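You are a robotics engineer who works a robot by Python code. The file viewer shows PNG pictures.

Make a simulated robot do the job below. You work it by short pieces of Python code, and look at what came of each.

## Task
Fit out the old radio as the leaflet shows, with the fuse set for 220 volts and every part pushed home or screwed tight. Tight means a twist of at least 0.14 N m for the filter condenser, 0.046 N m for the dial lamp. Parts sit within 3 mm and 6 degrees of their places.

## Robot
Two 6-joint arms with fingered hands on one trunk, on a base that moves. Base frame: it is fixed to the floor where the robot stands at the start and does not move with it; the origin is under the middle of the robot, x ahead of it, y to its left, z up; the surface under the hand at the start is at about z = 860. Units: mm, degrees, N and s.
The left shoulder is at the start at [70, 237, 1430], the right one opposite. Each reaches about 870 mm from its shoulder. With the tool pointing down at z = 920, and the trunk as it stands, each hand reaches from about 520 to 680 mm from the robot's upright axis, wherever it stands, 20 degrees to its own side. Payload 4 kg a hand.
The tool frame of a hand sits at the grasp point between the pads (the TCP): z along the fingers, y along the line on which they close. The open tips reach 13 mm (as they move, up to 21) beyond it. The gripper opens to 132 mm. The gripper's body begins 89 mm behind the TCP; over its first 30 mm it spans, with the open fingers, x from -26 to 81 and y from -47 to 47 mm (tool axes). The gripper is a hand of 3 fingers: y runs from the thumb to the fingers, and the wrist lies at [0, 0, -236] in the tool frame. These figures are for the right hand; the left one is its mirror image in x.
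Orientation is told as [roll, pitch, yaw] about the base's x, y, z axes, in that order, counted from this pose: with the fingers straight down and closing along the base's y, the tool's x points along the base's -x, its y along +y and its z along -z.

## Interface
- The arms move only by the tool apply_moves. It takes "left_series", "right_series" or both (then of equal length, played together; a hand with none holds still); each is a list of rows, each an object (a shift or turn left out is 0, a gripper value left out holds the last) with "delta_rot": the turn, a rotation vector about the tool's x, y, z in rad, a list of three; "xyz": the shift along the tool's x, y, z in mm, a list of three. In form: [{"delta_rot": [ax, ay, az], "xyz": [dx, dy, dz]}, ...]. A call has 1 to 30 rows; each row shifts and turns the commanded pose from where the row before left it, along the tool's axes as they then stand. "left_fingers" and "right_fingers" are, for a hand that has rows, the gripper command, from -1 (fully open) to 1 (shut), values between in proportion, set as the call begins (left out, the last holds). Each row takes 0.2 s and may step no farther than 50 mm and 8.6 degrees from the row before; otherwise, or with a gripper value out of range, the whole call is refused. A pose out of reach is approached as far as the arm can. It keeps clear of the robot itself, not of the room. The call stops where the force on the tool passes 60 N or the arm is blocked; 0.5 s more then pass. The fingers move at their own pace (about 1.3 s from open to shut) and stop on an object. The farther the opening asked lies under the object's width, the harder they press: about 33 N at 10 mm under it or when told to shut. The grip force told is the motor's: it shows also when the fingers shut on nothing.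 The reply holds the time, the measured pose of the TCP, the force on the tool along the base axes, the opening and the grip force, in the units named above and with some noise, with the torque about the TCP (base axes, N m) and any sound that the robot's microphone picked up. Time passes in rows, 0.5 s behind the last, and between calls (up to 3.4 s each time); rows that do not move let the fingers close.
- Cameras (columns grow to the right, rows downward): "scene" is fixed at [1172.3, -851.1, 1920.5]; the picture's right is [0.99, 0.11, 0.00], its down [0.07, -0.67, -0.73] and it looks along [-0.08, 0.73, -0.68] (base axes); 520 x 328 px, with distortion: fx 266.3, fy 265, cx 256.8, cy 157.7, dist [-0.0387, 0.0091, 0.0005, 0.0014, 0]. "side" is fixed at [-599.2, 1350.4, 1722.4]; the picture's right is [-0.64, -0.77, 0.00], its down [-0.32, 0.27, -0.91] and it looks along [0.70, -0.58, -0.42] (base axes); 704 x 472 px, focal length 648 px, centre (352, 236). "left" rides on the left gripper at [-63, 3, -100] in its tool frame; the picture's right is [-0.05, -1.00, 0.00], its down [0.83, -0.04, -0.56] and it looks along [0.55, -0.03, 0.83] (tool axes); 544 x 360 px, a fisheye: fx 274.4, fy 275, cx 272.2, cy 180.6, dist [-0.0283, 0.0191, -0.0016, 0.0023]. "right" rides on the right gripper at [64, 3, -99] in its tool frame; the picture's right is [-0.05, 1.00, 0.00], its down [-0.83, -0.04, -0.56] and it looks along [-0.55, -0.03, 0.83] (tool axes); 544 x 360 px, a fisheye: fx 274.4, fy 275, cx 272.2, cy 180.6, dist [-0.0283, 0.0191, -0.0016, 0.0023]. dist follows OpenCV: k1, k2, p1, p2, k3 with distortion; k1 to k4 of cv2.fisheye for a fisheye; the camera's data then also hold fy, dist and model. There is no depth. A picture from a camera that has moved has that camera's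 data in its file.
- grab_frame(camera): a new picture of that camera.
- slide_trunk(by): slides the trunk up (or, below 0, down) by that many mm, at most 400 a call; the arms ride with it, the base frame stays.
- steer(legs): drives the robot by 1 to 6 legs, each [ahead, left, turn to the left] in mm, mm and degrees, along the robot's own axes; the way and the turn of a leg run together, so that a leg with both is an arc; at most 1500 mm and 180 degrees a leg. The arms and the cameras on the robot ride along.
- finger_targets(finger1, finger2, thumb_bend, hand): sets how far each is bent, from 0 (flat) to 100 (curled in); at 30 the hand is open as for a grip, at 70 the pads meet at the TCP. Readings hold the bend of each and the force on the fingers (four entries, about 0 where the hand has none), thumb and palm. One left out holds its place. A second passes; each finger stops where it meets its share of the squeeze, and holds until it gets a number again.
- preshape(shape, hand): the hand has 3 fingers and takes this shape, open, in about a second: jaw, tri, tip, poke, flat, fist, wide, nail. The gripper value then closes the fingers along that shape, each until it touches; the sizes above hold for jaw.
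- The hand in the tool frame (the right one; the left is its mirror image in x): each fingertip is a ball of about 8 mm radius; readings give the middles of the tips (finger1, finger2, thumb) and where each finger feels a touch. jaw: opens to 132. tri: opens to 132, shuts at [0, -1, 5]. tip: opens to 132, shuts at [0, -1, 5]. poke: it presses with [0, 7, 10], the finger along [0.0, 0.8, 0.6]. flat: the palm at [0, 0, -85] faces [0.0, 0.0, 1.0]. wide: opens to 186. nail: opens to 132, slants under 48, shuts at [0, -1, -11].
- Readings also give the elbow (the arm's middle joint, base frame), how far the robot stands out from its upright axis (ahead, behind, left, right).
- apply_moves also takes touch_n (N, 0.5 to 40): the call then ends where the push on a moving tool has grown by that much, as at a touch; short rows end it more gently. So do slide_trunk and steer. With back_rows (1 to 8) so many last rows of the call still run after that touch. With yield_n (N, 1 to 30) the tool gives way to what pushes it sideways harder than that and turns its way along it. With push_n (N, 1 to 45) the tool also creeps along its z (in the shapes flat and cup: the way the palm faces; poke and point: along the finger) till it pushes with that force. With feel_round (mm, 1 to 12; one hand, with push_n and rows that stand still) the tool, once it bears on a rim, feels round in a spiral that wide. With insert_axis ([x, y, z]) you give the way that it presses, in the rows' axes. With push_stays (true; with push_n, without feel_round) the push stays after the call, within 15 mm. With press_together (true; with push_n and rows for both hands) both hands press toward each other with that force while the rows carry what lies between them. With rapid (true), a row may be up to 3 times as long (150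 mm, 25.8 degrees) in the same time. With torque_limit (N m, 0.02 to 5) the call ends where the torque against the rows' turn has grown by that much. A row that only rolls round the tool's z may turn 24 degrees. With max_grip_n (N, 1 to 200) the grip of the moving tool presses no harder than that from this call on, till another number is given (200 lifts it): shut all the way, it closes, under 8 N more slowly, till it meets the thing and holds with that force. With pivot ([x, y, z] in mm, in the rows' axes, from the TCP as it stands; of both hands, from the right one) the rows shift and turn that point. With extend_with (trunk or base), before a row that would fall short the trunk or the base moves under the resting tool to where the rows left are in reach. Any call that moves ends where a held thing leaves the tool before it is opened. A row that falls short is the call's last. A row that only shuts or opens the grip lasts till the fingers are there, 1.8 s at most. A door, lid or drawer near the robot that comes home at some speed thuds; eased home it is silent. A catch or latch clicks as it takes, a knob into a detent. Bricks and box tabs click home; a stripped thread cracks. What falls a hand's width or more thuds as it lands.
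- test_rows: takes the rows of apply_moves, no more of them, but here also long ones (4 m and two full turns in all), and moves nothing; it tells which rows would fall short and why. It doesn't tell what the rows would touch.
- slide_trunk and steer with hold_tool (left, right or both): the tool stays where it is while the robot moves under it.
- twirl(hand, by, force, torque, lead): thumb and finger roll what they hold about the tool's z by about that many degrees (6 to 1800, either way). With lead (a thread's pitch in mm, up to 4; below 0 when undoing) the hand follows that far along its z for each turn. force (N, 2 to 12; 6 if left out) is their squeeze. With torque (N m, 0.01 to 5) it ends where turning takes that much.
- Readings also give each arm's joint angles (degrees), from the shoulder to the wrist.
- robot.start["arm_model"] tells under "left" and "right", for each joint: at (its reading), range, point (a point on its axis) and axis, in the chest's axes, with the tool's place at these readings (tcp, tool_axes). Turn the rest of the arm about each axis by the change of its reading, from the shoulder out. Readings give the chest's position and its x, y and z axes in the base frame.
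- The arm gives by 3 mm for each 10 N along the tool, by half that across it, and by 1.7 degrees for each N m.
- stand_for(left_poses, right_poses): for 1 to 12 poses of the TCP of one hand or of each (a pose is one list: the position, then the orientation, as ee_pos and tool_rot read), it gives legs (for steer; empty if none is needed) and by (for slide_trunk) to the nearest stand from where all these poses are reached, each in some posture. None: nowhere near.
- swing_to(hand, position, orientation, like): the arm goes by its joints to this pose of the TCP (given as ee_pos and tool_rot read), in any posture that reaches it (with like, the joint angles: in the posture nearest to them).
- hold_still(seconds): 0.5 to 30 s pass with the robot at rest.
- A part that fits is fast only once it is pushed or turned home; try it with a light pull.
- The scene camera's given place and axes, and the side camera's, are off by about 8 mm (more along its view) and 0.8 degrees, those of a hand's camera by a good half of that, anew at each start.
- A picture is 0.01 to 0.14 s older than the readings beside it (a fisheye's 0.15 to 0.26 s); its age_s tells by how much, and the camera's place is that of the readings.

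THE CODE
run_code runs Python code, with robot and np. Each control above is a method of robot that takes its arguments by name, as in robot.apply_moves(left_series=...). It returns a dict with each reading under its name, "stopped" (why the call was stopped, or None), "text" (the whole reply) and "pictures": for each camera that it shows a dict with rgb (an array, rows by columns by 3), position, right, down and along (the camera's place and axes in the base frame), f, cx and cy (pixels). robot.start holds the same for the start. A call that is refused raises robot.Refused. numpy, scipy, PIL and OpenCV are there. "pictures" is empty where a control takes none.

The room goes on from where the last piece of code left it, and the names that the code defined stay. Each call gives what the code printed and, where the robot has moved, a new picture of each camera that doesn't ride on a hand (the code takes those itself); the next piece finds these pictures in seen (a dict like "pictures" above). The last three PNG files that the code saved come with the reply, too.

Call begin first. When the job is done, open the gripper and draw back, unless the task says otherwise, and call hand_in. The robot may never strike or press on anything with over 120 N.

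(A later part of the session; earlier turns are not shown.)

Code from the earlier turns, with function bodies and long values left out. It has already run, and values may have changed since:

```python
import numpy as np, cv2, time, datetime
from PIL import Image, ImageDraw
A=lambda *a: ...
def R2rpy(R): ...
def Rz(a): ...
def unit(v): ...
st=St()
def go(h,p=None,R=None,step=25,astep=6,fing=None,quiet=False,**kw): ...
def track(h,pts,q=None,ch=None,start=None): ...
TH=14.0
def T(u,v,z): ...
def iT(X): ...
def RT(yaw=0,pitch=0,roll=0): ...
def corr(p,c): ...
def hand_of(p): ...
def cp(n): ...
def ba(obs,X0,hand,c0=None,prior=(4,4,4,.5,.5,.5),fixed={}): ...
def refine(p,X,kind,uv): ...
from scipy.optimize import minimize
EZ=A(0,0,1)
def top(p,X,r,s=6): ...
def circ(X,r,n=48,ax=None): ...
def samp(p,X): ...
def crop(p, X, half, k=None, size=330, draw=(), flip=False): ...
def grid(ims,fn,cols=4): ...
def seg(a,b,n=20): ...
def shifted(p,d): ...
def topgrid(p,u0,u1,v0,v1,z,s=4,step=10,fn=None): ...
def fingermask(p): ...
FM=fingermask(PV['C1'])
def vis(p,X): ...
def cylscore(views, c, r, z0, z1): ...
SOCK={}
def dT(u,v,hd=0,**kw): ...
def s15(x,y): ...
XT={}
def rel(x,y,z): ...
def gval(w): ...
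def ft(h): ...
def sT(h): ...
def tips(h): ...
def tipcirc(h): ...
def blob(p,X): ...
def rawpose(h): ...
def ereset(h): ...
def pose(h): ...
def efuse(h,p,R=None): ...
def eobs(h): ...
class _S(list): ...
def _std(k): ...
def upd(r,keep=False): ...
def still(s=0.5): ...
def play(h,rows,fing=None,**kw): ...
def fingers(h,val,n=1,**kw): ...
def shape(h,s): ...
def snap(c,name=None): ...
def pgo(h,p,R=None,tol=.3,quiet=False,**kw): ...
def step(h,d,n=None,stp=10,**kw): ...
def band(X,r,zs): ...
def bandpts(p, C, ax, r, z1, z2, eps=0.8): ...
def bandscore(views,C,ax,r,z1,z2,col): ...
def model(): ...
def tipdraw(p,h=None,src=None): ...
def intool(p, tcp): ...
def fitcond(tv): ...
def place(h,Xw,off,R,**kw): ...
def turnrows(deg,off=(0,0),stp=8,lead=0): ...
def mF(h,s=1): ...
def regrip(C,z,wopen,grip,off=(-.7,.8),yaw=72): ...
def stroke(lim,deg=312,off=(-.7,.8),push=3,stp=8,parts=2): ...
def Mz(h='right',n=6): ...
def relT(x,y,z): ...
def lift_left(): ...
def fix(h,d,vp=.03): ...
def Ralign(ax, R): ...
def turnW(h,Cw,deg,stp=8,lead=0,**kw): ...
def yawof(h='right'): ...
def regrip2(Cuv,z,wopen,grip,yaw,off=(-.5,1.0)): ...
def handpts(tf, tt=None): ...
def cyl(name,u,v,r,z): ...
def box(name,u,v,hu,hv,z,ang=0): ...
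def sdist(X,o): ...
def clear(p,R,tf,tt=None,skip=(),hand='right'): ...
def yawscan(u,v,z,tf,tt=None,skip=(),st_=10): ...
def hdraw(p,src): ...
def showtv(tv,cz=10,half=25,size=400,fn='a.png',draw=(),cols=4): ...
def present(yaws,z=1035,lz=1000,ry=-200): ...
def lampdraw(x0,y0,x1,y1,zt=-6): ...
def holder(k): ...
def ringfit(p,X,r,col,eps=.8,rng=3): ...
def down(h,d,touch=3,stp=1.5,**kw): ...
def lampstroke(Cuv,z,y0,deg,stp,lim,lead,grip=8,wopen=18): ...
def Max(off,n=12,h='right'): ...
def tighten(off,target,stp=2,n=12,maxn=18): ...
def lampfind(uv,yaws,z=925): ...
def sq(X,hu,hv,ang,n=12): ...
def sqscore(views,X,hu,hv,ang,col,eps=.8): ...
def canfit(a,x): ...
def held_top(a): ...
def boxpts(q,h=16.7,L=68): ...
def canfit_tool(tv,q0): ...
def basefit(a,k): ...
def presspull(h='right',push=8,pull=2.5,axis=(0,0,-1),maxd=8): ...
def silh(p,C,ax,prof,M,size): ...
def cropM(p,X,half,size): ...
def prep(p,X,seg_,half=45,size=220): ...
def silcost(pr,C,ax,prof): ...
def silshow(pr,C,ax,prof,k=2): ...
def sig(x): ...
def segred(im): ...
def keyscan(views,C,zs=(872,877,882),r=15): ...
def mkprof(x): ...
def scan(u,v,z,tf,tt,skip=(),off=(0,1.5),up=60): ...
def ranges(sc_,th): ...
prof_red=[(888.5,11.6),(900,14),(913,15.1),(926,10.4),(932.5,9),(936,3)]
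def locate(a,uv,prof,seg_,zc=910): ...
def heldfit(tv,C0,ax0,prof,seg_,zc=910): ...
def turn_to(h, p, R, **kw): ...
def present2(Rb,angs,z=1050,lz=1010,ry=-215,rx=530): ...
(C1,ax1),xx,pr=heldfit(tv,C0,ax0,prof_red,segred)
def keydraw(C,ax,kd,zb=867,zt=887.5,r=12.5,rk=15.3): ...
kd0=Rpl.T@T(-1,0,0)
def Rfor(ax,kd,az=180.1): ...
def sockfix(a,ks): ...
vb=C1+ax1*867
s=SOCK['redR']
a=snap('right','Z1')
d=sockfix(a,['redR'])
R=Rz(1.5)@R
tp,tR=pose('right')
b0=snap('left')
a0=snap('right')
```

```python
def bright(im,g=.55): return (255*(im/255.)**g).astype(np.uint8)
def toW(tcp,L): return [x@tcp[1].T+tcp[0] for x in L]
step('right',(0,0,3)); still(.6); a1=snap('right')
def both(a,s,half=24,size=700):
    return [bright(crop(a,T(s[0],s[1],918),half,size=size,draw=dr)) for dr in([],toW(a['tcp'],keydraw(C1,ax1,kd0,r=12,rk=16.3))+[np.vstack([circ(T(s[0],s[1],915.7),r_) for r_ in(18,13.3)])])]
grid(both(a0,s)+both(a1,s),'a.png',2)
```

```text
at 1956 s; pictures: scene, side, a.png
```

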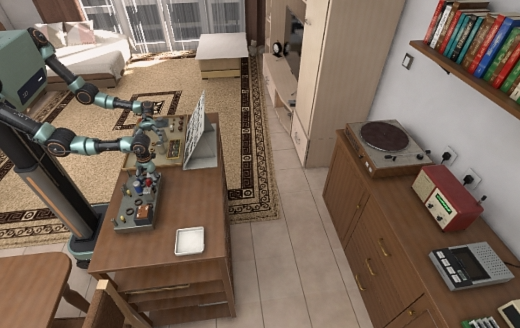

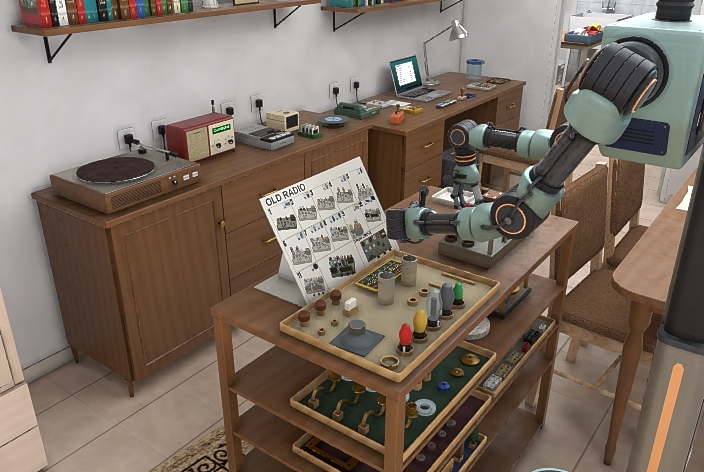

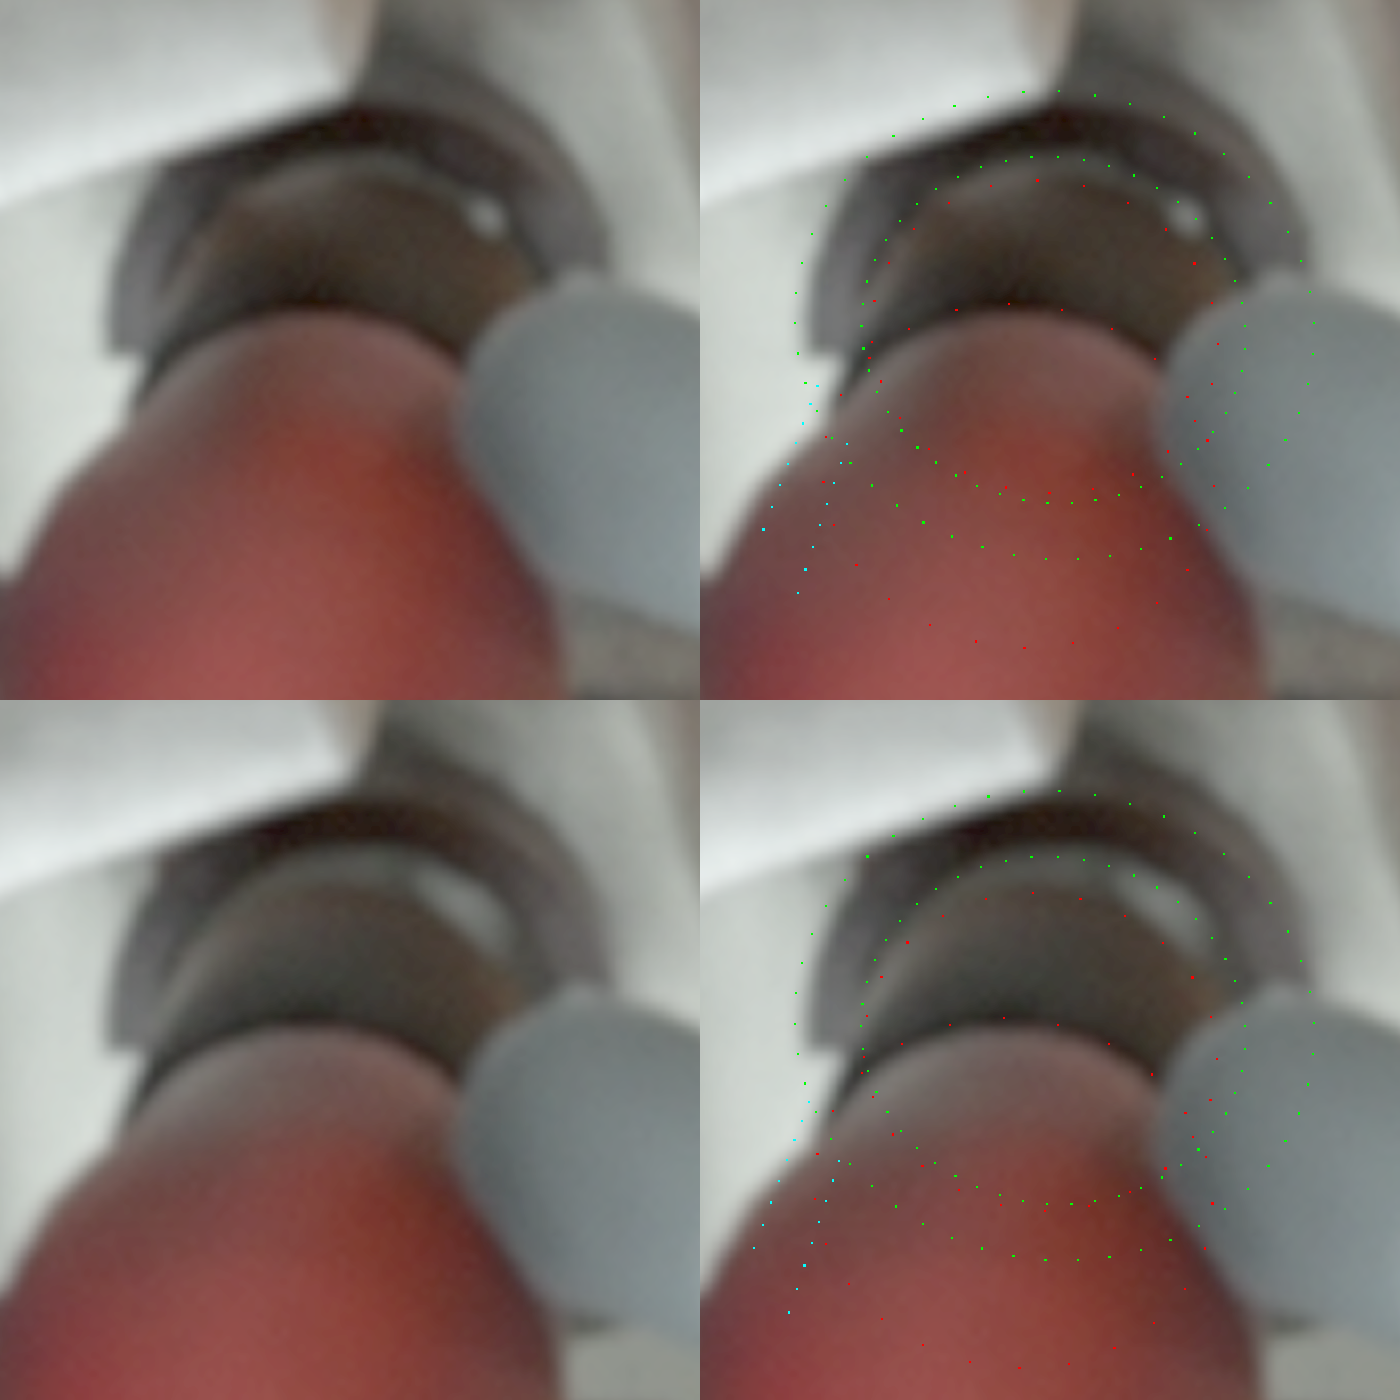

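```python
tp,tR=pose('right'); B=tp+tR@vb; R2=Rz(-1.5)@tR
go('right',B+T(.7,.1,0)-R2@vb,R2,quiet=True)
r=down('right',15,2.5,.7); tp,tR=pose('right'); print('base at',iT(tp+tR@vb))
a1=snap('right'); grid(both(a1,s),'a.png',2)
```

```text
STOPPED: stopped in row 9 (right hand): the force on the tool changed by as much as was asked; the commanded pose now lies on the row's line, as far along as the tool got
  !! stopped in row 9 (right hand): the force on the tool changed by as much as was asked; the commanded pose now lies on the row's line, as far along as the tool got
right t 1960.1 uvz [ 523.6 -199.3  962.6] rpy [  -6.2   -4.8 -109.9] F [ 0.4  0.2 -0.1] M [0.002, 0.01, 0.0] w 23.0 g 9.0 q [ 35   3   0  52  -1 -94  18]
  meanF [ 0.19  0.16 -0.26]
base at [ 524.83 -200.98  916.05]
at 1960 s; pictures: scene, side, a.png
```

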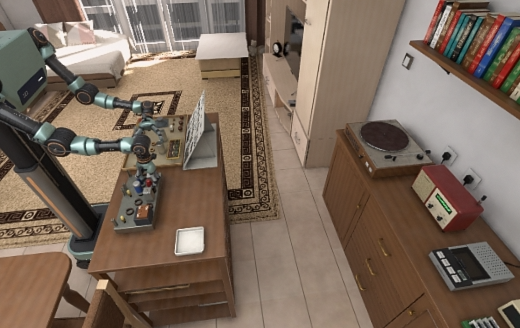

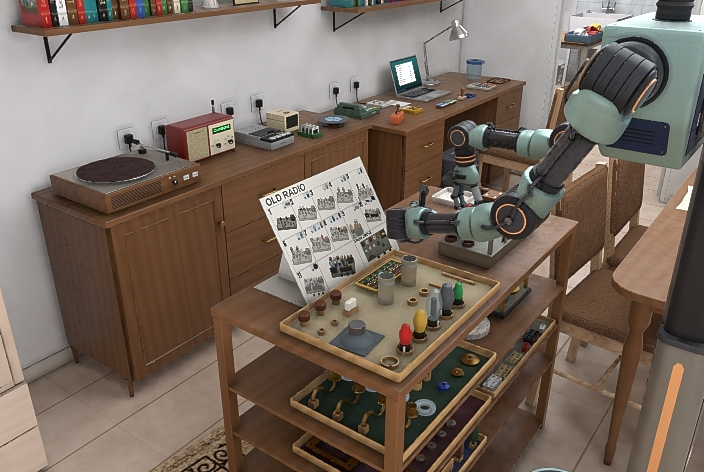

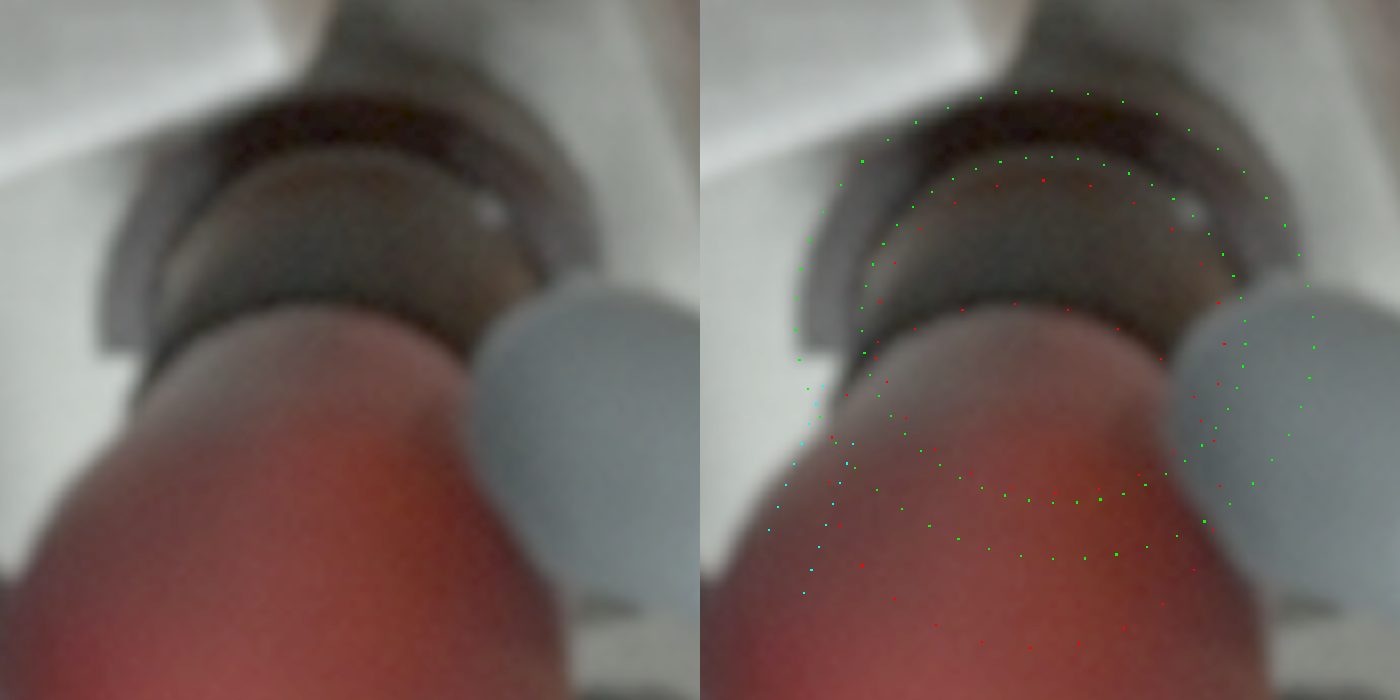

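```python
def wrench(n=8,h='right'):
    M=[];F=[]
    for _ in range(n): r=still(.5); M.append(r[h+'_moment']); F.append(r[h+'_mean force'])
    return iT(np.mean(F,0)),iT(np.mean(M,0))
F0,M0=wrench(12); print(F0,M0*1000)
for i in range(6):
    step('right',(0,0,-.7)); F,M=wrench(3); print(i,F,M*1000,iT(rawpose('right')[0]))
    if F[2]>2.2: break
F,M=wrench(16); tp,tR=pose('right'); h_=(tR@vb)[2]; dF=F-A(0,0,-.2); dM=M*1000
print(F,dM,'contact rel TCP u,v:',(h_*dF[0]-dM[1])/dF[2],(dM[0]+h_*dF[1])/dF[2],'base rel',iT(tR@vb))
a1=snap('right'); grid(both(a1,s),'a.png',2)
```

```text
[ 0.16  0.12 -0.45] [ 2.63 -6.67 -1.67]
0 [-0.02 -0.04 -0.45] [ 13.75 -13.73   6.67] [ 523.52 -199.79  962.5 ]
1 [-0.58  0.1   2.03] [-8.91 33.14  0.  ] [ 525.02 -199.54  961.1 ]
2 [ 0.07 -0.37  2.42] [-25.87   6.45  -6.67] [ 524.85 -198.98  960.7 ]
[ 0.08 -0.08  2.48] [ -8.17 -19.86 -25.  ] contact rel TCP u,v: 6.048648135567396 -1.6020789362543568 base rel [  1.2   -1.73 -46.55]
at 1980 s; pictures: scene, side, a.png
```

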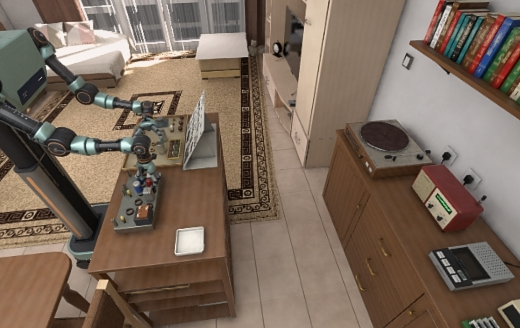

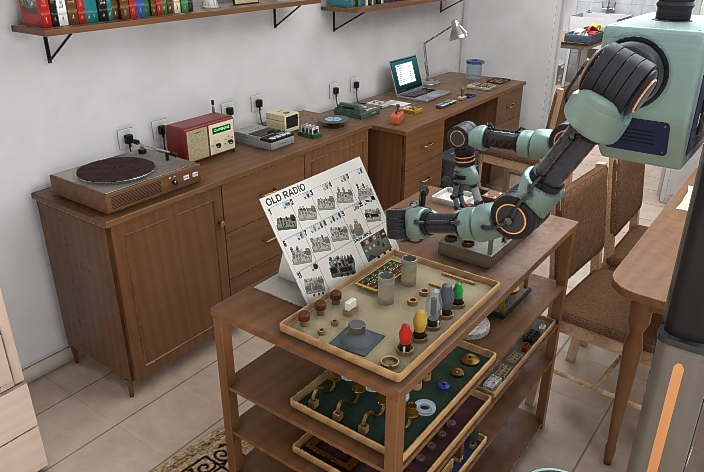

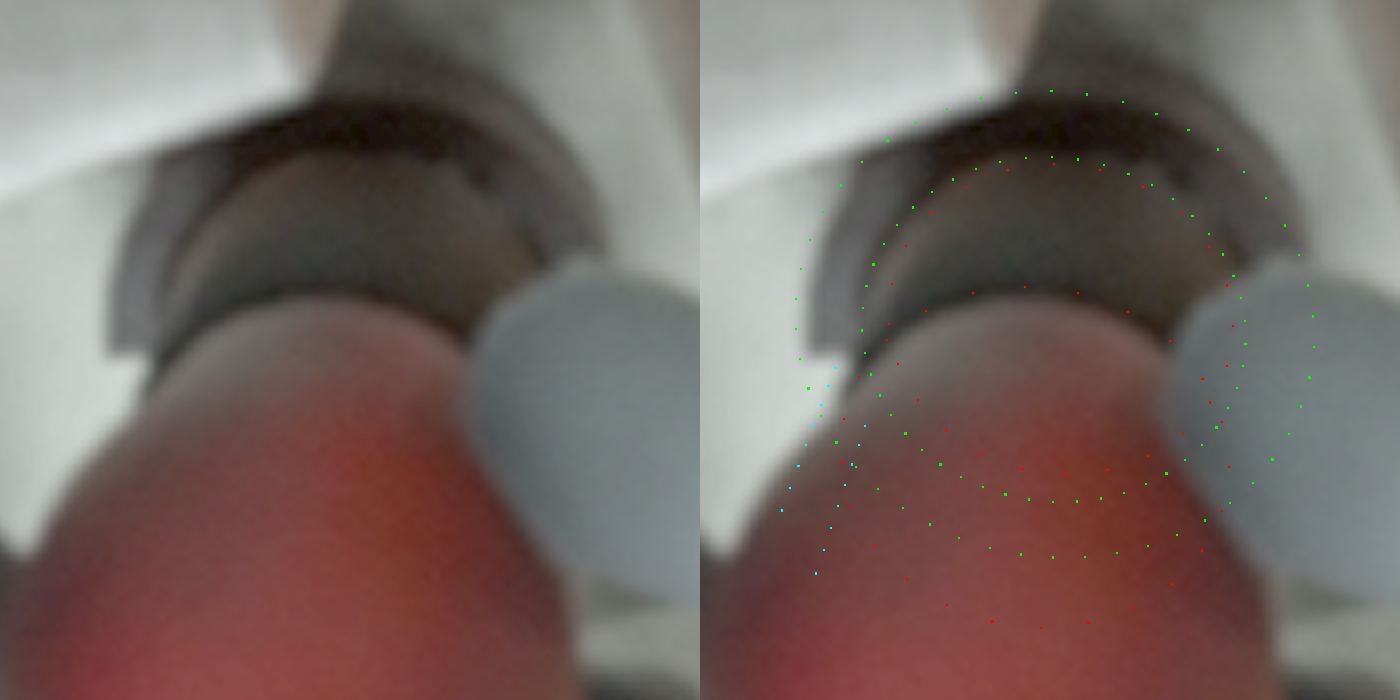

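```python
for i in range(22):
    r=step('right',(0,0,-.8)); F,M=wrench(1); print(i,F,(M*1000).round(),iT(rawpose('right')[0]+rawpose('right')[1]@vb),st.r['right_width'],st.r['right_gripper_force'])
    if F[2]>7 or np.hypot(*F[:2])>6: break
a1=snap('right'); b0=snap('left'); grid([both(a1,s)[1],crop(b0,T(s[0]-20,s[1],965),70,size=700)],'a.png',2)
```

```text
0 [-0.01  0.13  3.81] [-34. -12.  30.] [ 524.92 -202.02  914.16] 23.3 11.6
1 [0.32 0.02 4.16] [-12.  -7.  50.] [ 524.92 -202.02  914.16] 23.3 11.7
2 [0.02 0.13 4.39] [ -5. -19. -30.] [ 524.92 -202.02  913.96] 23.4 12.5
3 [-0.12  0.15  5.05] [-10.   2.  40.] [ 525.6  -201.37  912.36] 23.4 12.1
4 [-0.08  0.33  5.83] [-17.  15. -10.] [ 525.8  -201.32  911.86] 23.2 12.4
5 [-0.29 -0.17  6.79] [  7.  29. -20.] [ 524.87 -200.89  912.16] 23.2 11.9
6 [-0.92 -0.02  6.57] [-2. 32.  0.] [ 524.97 -200.91  912.16] 23.2 12.3
7 [-0.49 -0.07  7.78] [-27.  17.  10.] [ 525.31 -200.79  911.76] 23.6 12.1
at 1987 s; pictures: scene, side, a.png
```

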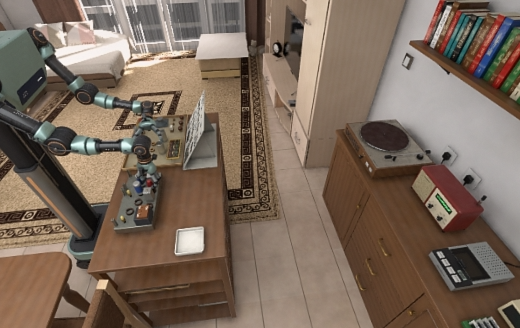

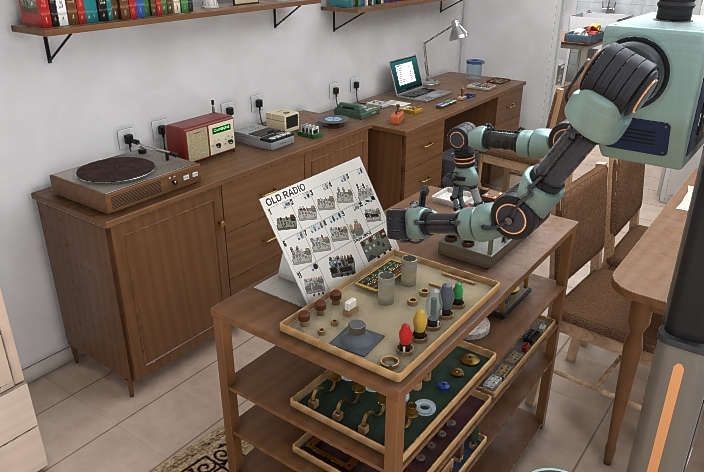

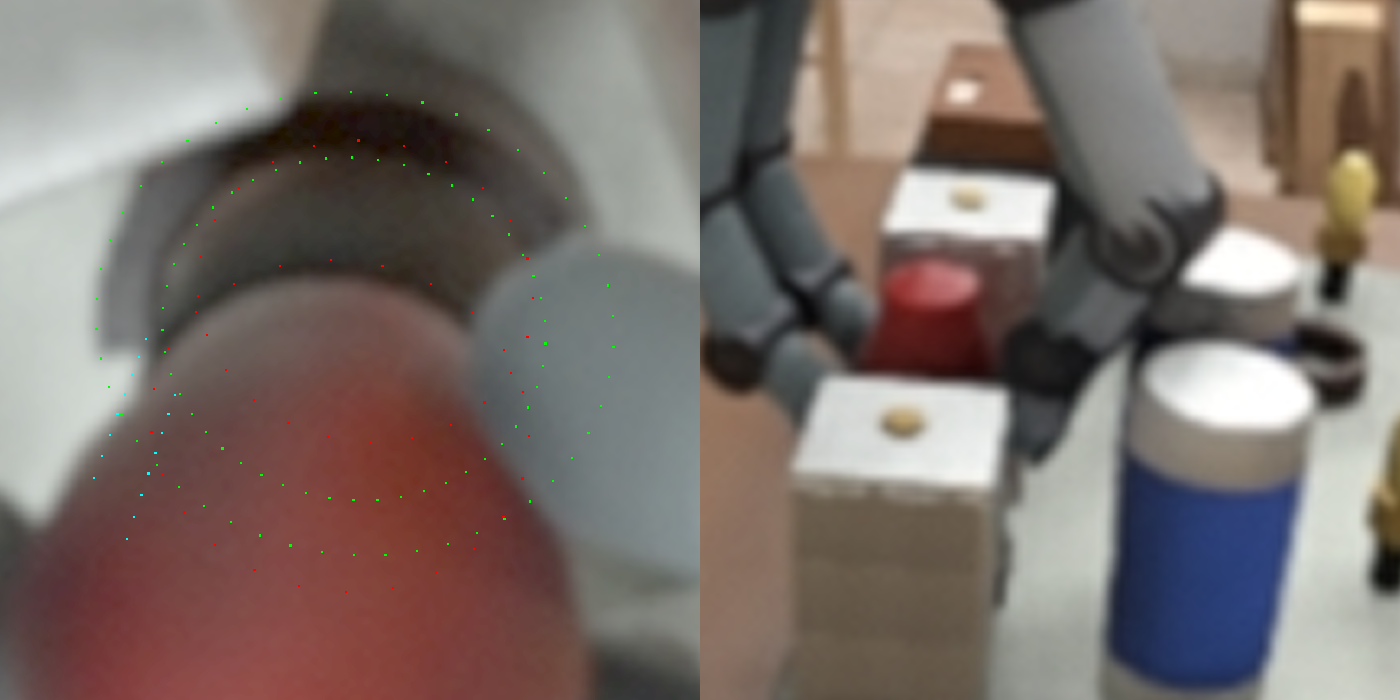

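```python
fingers('right',1,n=3,max_grip_n=22); still(1)
def pushhome(off,maxF=22,n=24,d=.9,axis=(0,0,-1),h='right'):
    for i in range(n):
        r=step(h,A(axis)*d); t=r['text']; r=still(.5); t+=r['text']; F=iT(r[h+'_mean force']); Fa=-F@A(axis)
        print(i,F,iT(rawpose(h)[0]+rawpose(h)[1]@off).round(1),st.r[h+'_width'],st.r[h+'_gripper_force'])
        if 'heard' in t: return True
        if Fa>maxF or np.linalg.norm(F+Fa*A(axis))>8: return False
    return False
print(pushhome(vb,18))
a1=snap('right'); b0=snap('left'); grid([both(a1,s)[1],crop(b0,T(s[0]-20,s[1],965),70,size=700)],'a.png',2)
```

```text
0 [-0.21  0.01  8.3 ] [ 525.8 -202.6  910.8] 23.9 22.1
1 [0.14 0.08 9.4 ] [ 526.1 -199.8  909.5] 24.0 22.0
2 [ 0.16  0.31 10.44] [ 526.1 -199.7  909.3] 24.0 21.7
3 [ 0.01  0.4  11.32] [ 527.1 -200.3  909.1] 23.9 22.2
4 [-0.47  0.4  11.51] [ 526.9 -200.6  908.9] 24.3 21.9
5 [-1.01  0.38 13.19] [ 526.6 -200.6  907.5] 24.4 22.2
6 [-1.4   0.81 14.06] [ 526.8 -200.7  907.2] 24.5 21.9
7 [-1.49  0.41 15.09] [ 525.7 -198.8  908.2] 24.9 21.9
8 [-2.01  0.02 15.49] [ 525.8 -198.6  908. ] 24.6 21.9
  !! heard: snap
9 [-2.05 -0.2  13.08] [ 526.1 -200.3  904.4] 24.6 22.7
True
at 1998 s; pictures: scene, side, a.png
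```

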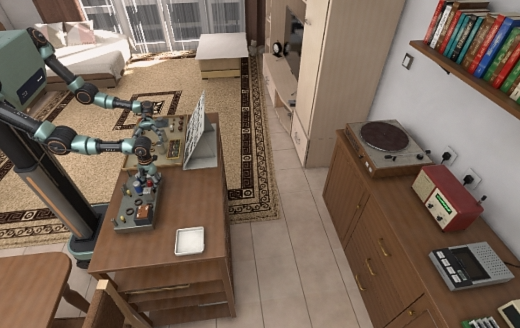

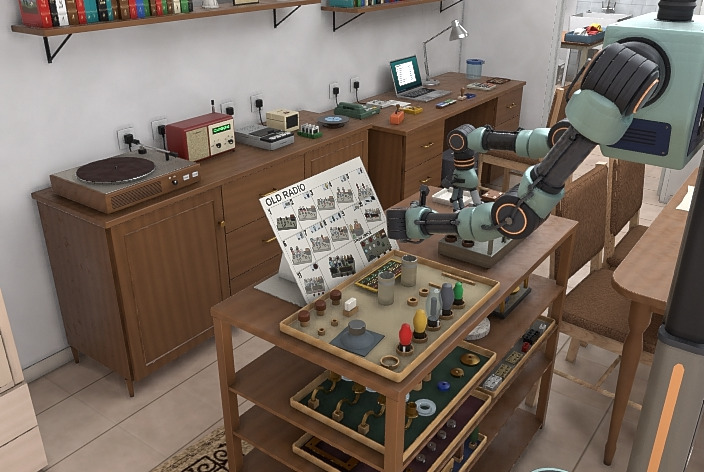

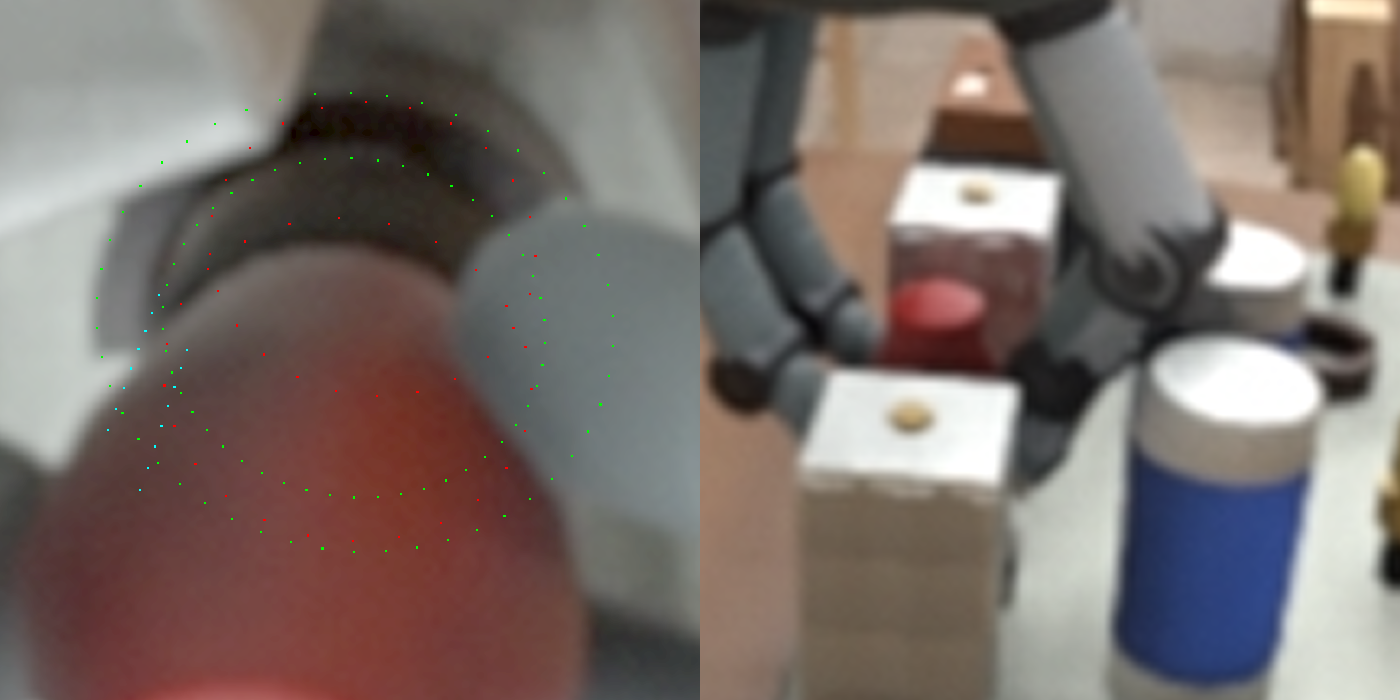

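```python
def relieve(axis=(0,0,-1),h='right'):
    for i in range(12):
        still(.5); F=iT(st.r[h+'_mean force']); Fa=-F@A(axis)
        if Fa<2: break
        step(h,-A(axis)*min(3,Fa/3))
    print('relieved',F); ereset(h)
relieve()
fingers('right',gval(32),n=3); still(); ft('right'); print(iT(st.r['right_mean force']))
r=step('right',(0,0,30),stp=3,touch_n=4); step('right',(0,0,25),stp=8); still(); a=snap('right','Z2'); b=snap('left','LZ2')
pr=[prep(p,T(s[0],s[1],950),segred) for p in(a,b)]
ss=minimize(lambda x:silcost(pr[:1],T(x[0],x[1],x[2]),EZ,prof_red),[s[0],s[1],38.4],method='Powell'); print(ss.x)
grid(silshow(pr,T(s[0],s[1],38.4),EZ,prof_red),'a.png',2)
cyl('redR',s[0],s[1],15,975); cyl('t_redB',365.3,468,19,876)
x=iT(XT['redA']); print(ranges(scan(x[0],x[1],914,26,28,skip=('t_redA',)),1)); print(ranges(scan(*SOCK['redL'][:2],951,23,25),2))
```

```text
relieved [-0.12  0.24  1.88]
 w 32.0 g 0.1 tips [[11.7, 22.7, 5.3], [-11.6, 22.9, 5.3], [-0.1, -24.6, 3.1]] ff [0.1, 0.0, 0.0, 0.0, 0.0, 0.0] {}
[ 0.15  0.19 -0.35]
[ 521.51 -208.23   21.31]
['75..25 (best 40: 12.8)', '-30..-140 (best -45: 15.1)', '-220..-260 (best -260: 12.5)']
['75..45 (best 75: 20.8)', '-60..-115 (best -80: 19.1)', '-245..-260 (best -260: 10.6)']
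at 2009 s; pictures: scene, side, a.png
```

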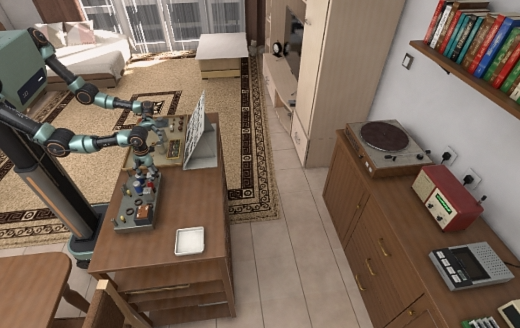

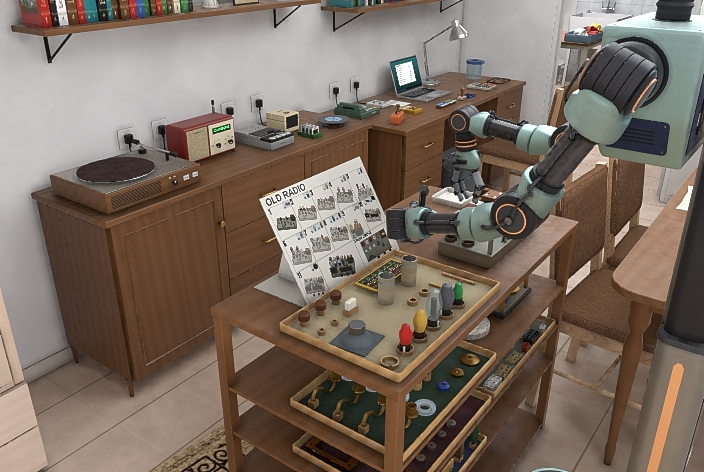

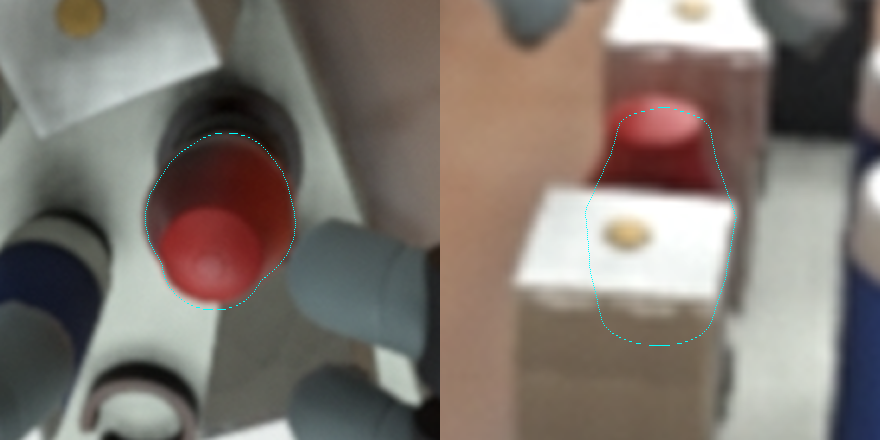

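```python
def pickvalve(uv,prof,seg_,Rpk,ztip,wopen,grip=14,zh=None,GO=A(0,1.6,4.5),zc=910):
    ztop=prof[-1][0]; fingers('right',gval(wopen),n=2)
    turn_to('right',T(*uv,max(ztop+50,1000))-Rpk@GO,Rpk,quiet=True)
    place('right',T(*uv,ztop+20),GO,Rpk,quiet=True); d,im=locate(snap('right'),uv,prof,seg_,zc); print('offset',d)
    if np.linalg.norm(d)>3.5: Image.fromarray(im).save('a.png'); raise RuntimeError('far off')
    fix('right',-T(*d,0))
    place('right',T(*uv,ztop+10),GO,Rpk,quiet=True)
    r=go('right',T(*uv,ztip)-Rpk@GO,Rpk,step=4,touch_n=3,quiet=True)
    if r['stopped']: raise RuntimeError('touched')
    still(); tcp0=pose('right')
    fingers('right',1,n=3,max_grip_n=grip); still(2); sT('right'); ft('right')
    step('right',(0,0,14),stp=2); step('right',(0,0,100),stp=10); still(); ft('right')
    return tcp0[1].T@(T(*uv,0)-tcp0[0]),tcp0[1].T@EZ,im
pgo('right',T(524,-195,1052),RT(-110),quiet=True); pgo('right',relT(520,-290,1058),RT(-130),quiet=True); lift_left()
dT(-110,690); still()
RA=A(365.5,406.0); Rpl=RT(-68); Rpk=Rz(117-180)@Rpl
C0,ax0,im=pickvalve(RA,prof_red,segred,Rpk,908,38)
tv=present2(Rpl,[-170,-80,10,100],z=1045,lz=1010,rx=520)
(C1,ax1),xx,pr=heldfit(tv,C0,ax0,prof_red,segred); print(xx)
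kd0=Rpl.T@T(-1,0,0)
def keydraw(C,ax,kd,zb=867,zt=887.5,r=12,rk=16.3):
    kd=unit(kd-ax*(kd@ax)); t=np.cross(ax,kd)
    return [np.vstack([circ(C+ax*zb,r,24,ax),circ(C+ax*zt,r,24,ax)]),np.vstack([seg(C+ax*zb+kd*rk+t*s,C+ax*zt+kd*rk+t*s,8) for s in(-2.3,2.3)])]
def heldshow(tv,pr,C1,ax1,prof,kd0):
    ims=[cv2.resize(i,(340,340)) for i in silshow(pr,C1,ax1,prof)]+[crop(p,C1+ax1*880,22,size=340,draw=keydraw(C1,ax1,kd0)) for p in tv]
    grid(ims,'a.png',len(tv))
heldshow(tv,pr,C1,ax1,prof_red,kd0)
```

```text
base [-273.1  643.3   13.6]
base uv [-109.36  690.26]
offset [ 0.1  -0.35]
right t 2033.5 uvz [364.  407.1 912.5] rpy [   0.    0. -131.] F [ 0.   0.5 -0.3] M [0.01, -0.002, 0.01] w 22.8 g 14.0 q [ 10   5   0  78   5 -89  39]
 w 22.8 g 14.0 tips [[12.5, 20.2, 5.2], [-12.7, 18.8, 4.7], [-1.0, -19.1, 3.5]] ff [7.5, 5.3, 0.0, 0.0, 12.5, 0.0] {'right_touch': [[9.4, 15.1, 4.7], [-9.0, 14.7, 4.3], [1.0, -13.3, 4.4]]}
 w 22.9 g 14.1 tips [[11.0, 19.1, 5.3], [-12.6, 18.1, 4.9], [-1.0, -19.1, 3.5]] ff [8.7, 5.3, 0.0, 0.1, 13.5, 0.1] {'right_touch': [[9.0, 14.9, 5.7], [-8.6, 14.0, 5.4], [1.4, -13.3, 3.5]]}
[ 0.55  0.82 -0.24  1.23 -0.  ]
at 2058 s; pictures: scene, side, a.png
```

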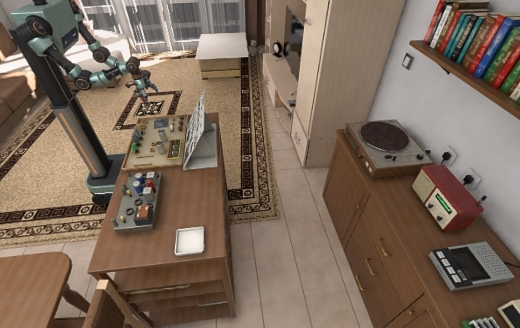

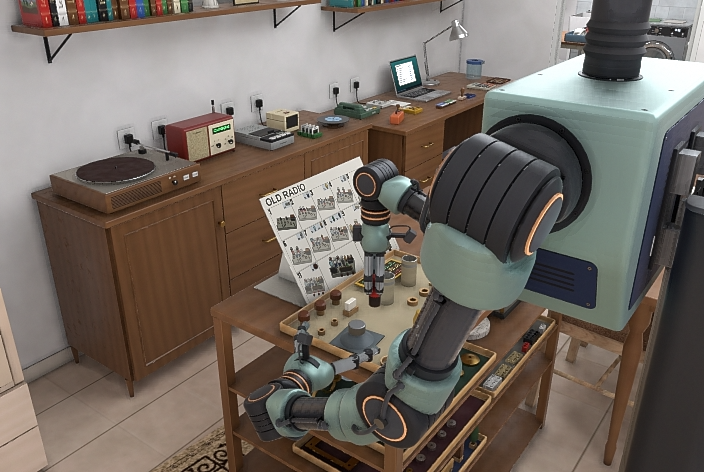

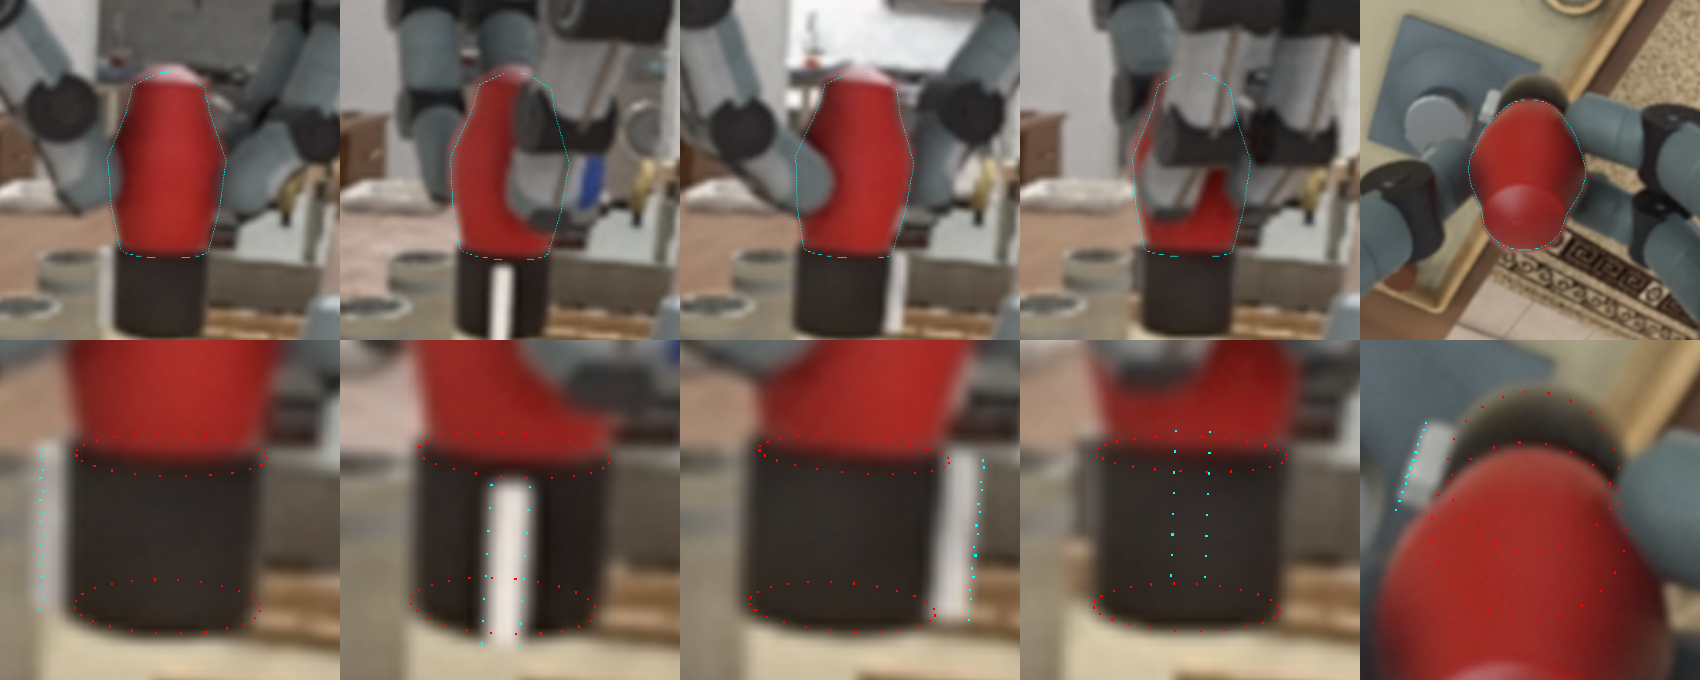

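```python
def oversocket(k,vb,R,zc=1000,offs=(0,0)):
    s=SOCK[k]; xo=iT(R[:,0]*A(1,1,0)); 
    turn_to('right',T(s[0]-xo[0]*12,s[1]-xo[1]*12,zc)-R@vb,R,quiet=True)
    a=snap('right'); d=sockfix(a,[k]); print('socket offset',d)
    im=crop(a,T(s[0],s[1],915),45,size=500,draw=[circ(T(s[0]+d[0],s[1]+d[1],915.7),18),circ(T(s[0]+d[0],s[1]+d[1],915.7),13.3)])
    return d,im
def insert(k,vb,R,d,zc=1000):
    s=SOCK[k]; fix('right',-T(*d,0))
    place('right',T(s[0],s[1],zc),vb,R,quiet=True); place('right',T(s[0],s[1],965),vb,R,step=10,quiet=True)
    r=down('right',44,3,3)
    if r['stopped']: raise RuntimeError('touched early')
    r=down('right',10,2.5,.8); tp,tR=pose('right'); print('base at',iT(tp+tR@vb))
vb=C1+ax1*867; R=Rfor(ax1,kd0,179.5); s=SOCK['redL']
print(R2rpy(Rz(-TH)@R),[clear(T(s[0],s[1],z)-R@vb,R,22,24) for z in(904,915,925,935)])
turn_to('right',relT(560,-280,1055),R,quiet=True); lift_left()
dT(-35,190); still()
pgo('left',T(470,130,1010),RT(-80,-76),quiet=True)
d,im=oversocket('redL',vb,R,zc=990)
assert np.linalg.norm(d)<3
insert('redL',vb,R,d,zc=990)
a1=snap('right'); b0=snap('left'); grid([im,both(a1,s,size=500)[1],crop(b0,T(s[0],s[1],935),45,size=500)],'a.png',3)
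```

```text
[ -1.76  -0.34 -68.48] [(10.9, 'condL'), (13.8, 'condL'), (16.3, 'canL'), (17.0, 'canL')]
base [-82.7 171.8  13.9]
base uv [-38.68 186.7 ]
socket offset [-0.49 -0.71]
right t 2082.9 uvz [ 524.6 -100.1  966.4] rpy [ -1.8  -0.4 -68.5] F [-0.4 -0.5 -0.7] M [0.007, -0.012, 0.01] w 22.3 g 13.2 q [ 29   3   0  63   1 -94 -23]
  meanF [-0.02  0.2  -0.45]
STOPPED: stopped in row 10 (right hand): the force on the tool changed by as much as was asked; the commanded pose now lies on the row's line, as far along as the tool got
  !! stopped in row 10 (right hand): the force on the tool changed by as much as was asked; the commanded pose now lies on the row's line, as far along as the tool got
right t 2086.4 uvz [ 525.  -100.1  961.2] rpy [ -1.8  -0.4 -68.5] F [-0.4 -0.3 -0.2] M [0.015, 0.017, -0.02] w 22.3 g 14.3 q [ 29   3   0  62   1 -93 -23]
  meanF [ 0.18  0.23 -0.25]
base at [525.58 -99.13 915.73]
at 2086 s; pictures: scene, side, a.png
```

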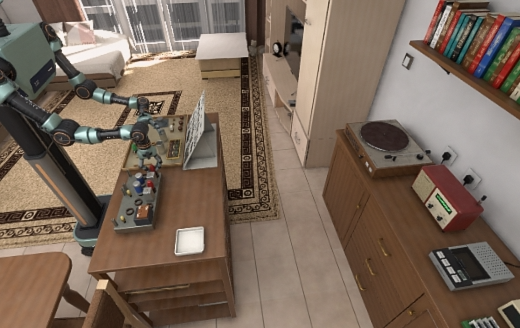

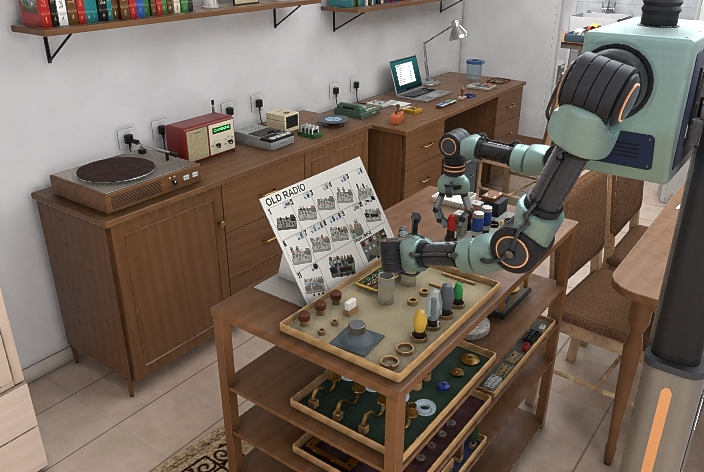

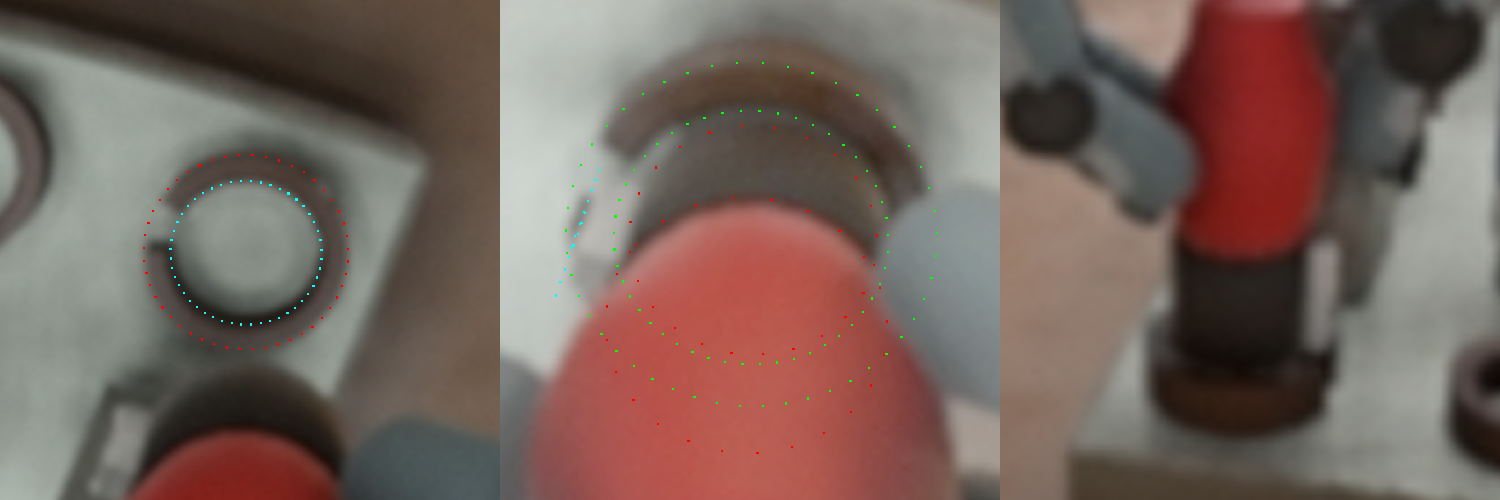

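```python
def seat(vb,grip=22,maxF=22):
    z0=(pose('right')[0]+pose('right')[1]@vb)[2]
    ok=pushhome(vb,4.5,n=6)
    if not ok:
        fingers('right',1,n=3,max_grip_n=grip); still(1); ok=pushhome(vb,maxF)
    return ok
ok=seat(vb); print(ok)
if ok:
    relieve(); fingers('right',gval(35),n=3); step('right',(0,0,30),stp=3,touch_n=4); step('right',(0,0,25),stp=8); still()
a=snap('right','Z3'); b=snap('left','LZ3')
pr=[prep(p,T(s[0],s[1],945),segred,half=50) for p in(a,b)]
grid(silshow(pr,T(s[0],s[1],38.4),EZ,prof_red,k=3),'a.png',2)
```

```text
0 [-0.1   0.39  0.63] [526.9 -99.5 915.2] 22.3 13.8
1 [-0.25 -0.18  1.24] [525.2 -98.9 915.9] 22.3 14.5
2 [ 0.14 -0.08  2.91] [525.6 -99.3 913.8] 21.9 14.0
3 [ 0.14 -0.31  3.42] [525.4 -99.4 913.5] 21.9 13.7
4 [ 0.5  -0.14  4.46] [525.  -99.2 913.7] 21.9 14.2
5 [ 0.38 -0.43  4.94] [525.  -99.2 913.3] 21.9 14.2
0 [0.12 0.32 4.6 ] [525.  -99.1 911.7] 22.0 21.5
1 [0.65 0.51 5.41] [525.  -99.1 911.3] 22.0 22.3
2 [-0.64  0.08  6.02] [525.3 -99.2 911.2] 22.3 22.2
3 [-0.34 -0.36  7.55] [524.7 -99.3 910.9] 22.3 22.4
4 [-0.78  0.29  9.09] [524.9 -99.3 910.4] 22.4 22.4
5 [-1.09 -0.2   9.75] [525.3 -99.  911.2] 22.4 21.8
6 [-0.23 -0.28 11.01] [525.2 -98.9 910.7] 22.5 21.8
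7 [-0.68 -0.66 12.35] [526.  -99.6 910.2] 22.7 21.7
8 [-1.6   0.1  13.35] [526.3 -99.5 910. ] 22.9 22.0
9 [-0.71 -0.62 14.42] [ 525.6 -100.1  909.4] 22.9 21.8
  !! heard: snap
10 [-1.29 -0.47 11.65] [525.9 -99.  906.3] 23.0 21.7
True
relieved [0.8  1.81 0.47]
at 2112 s; pictures: scene, side, a.png
```

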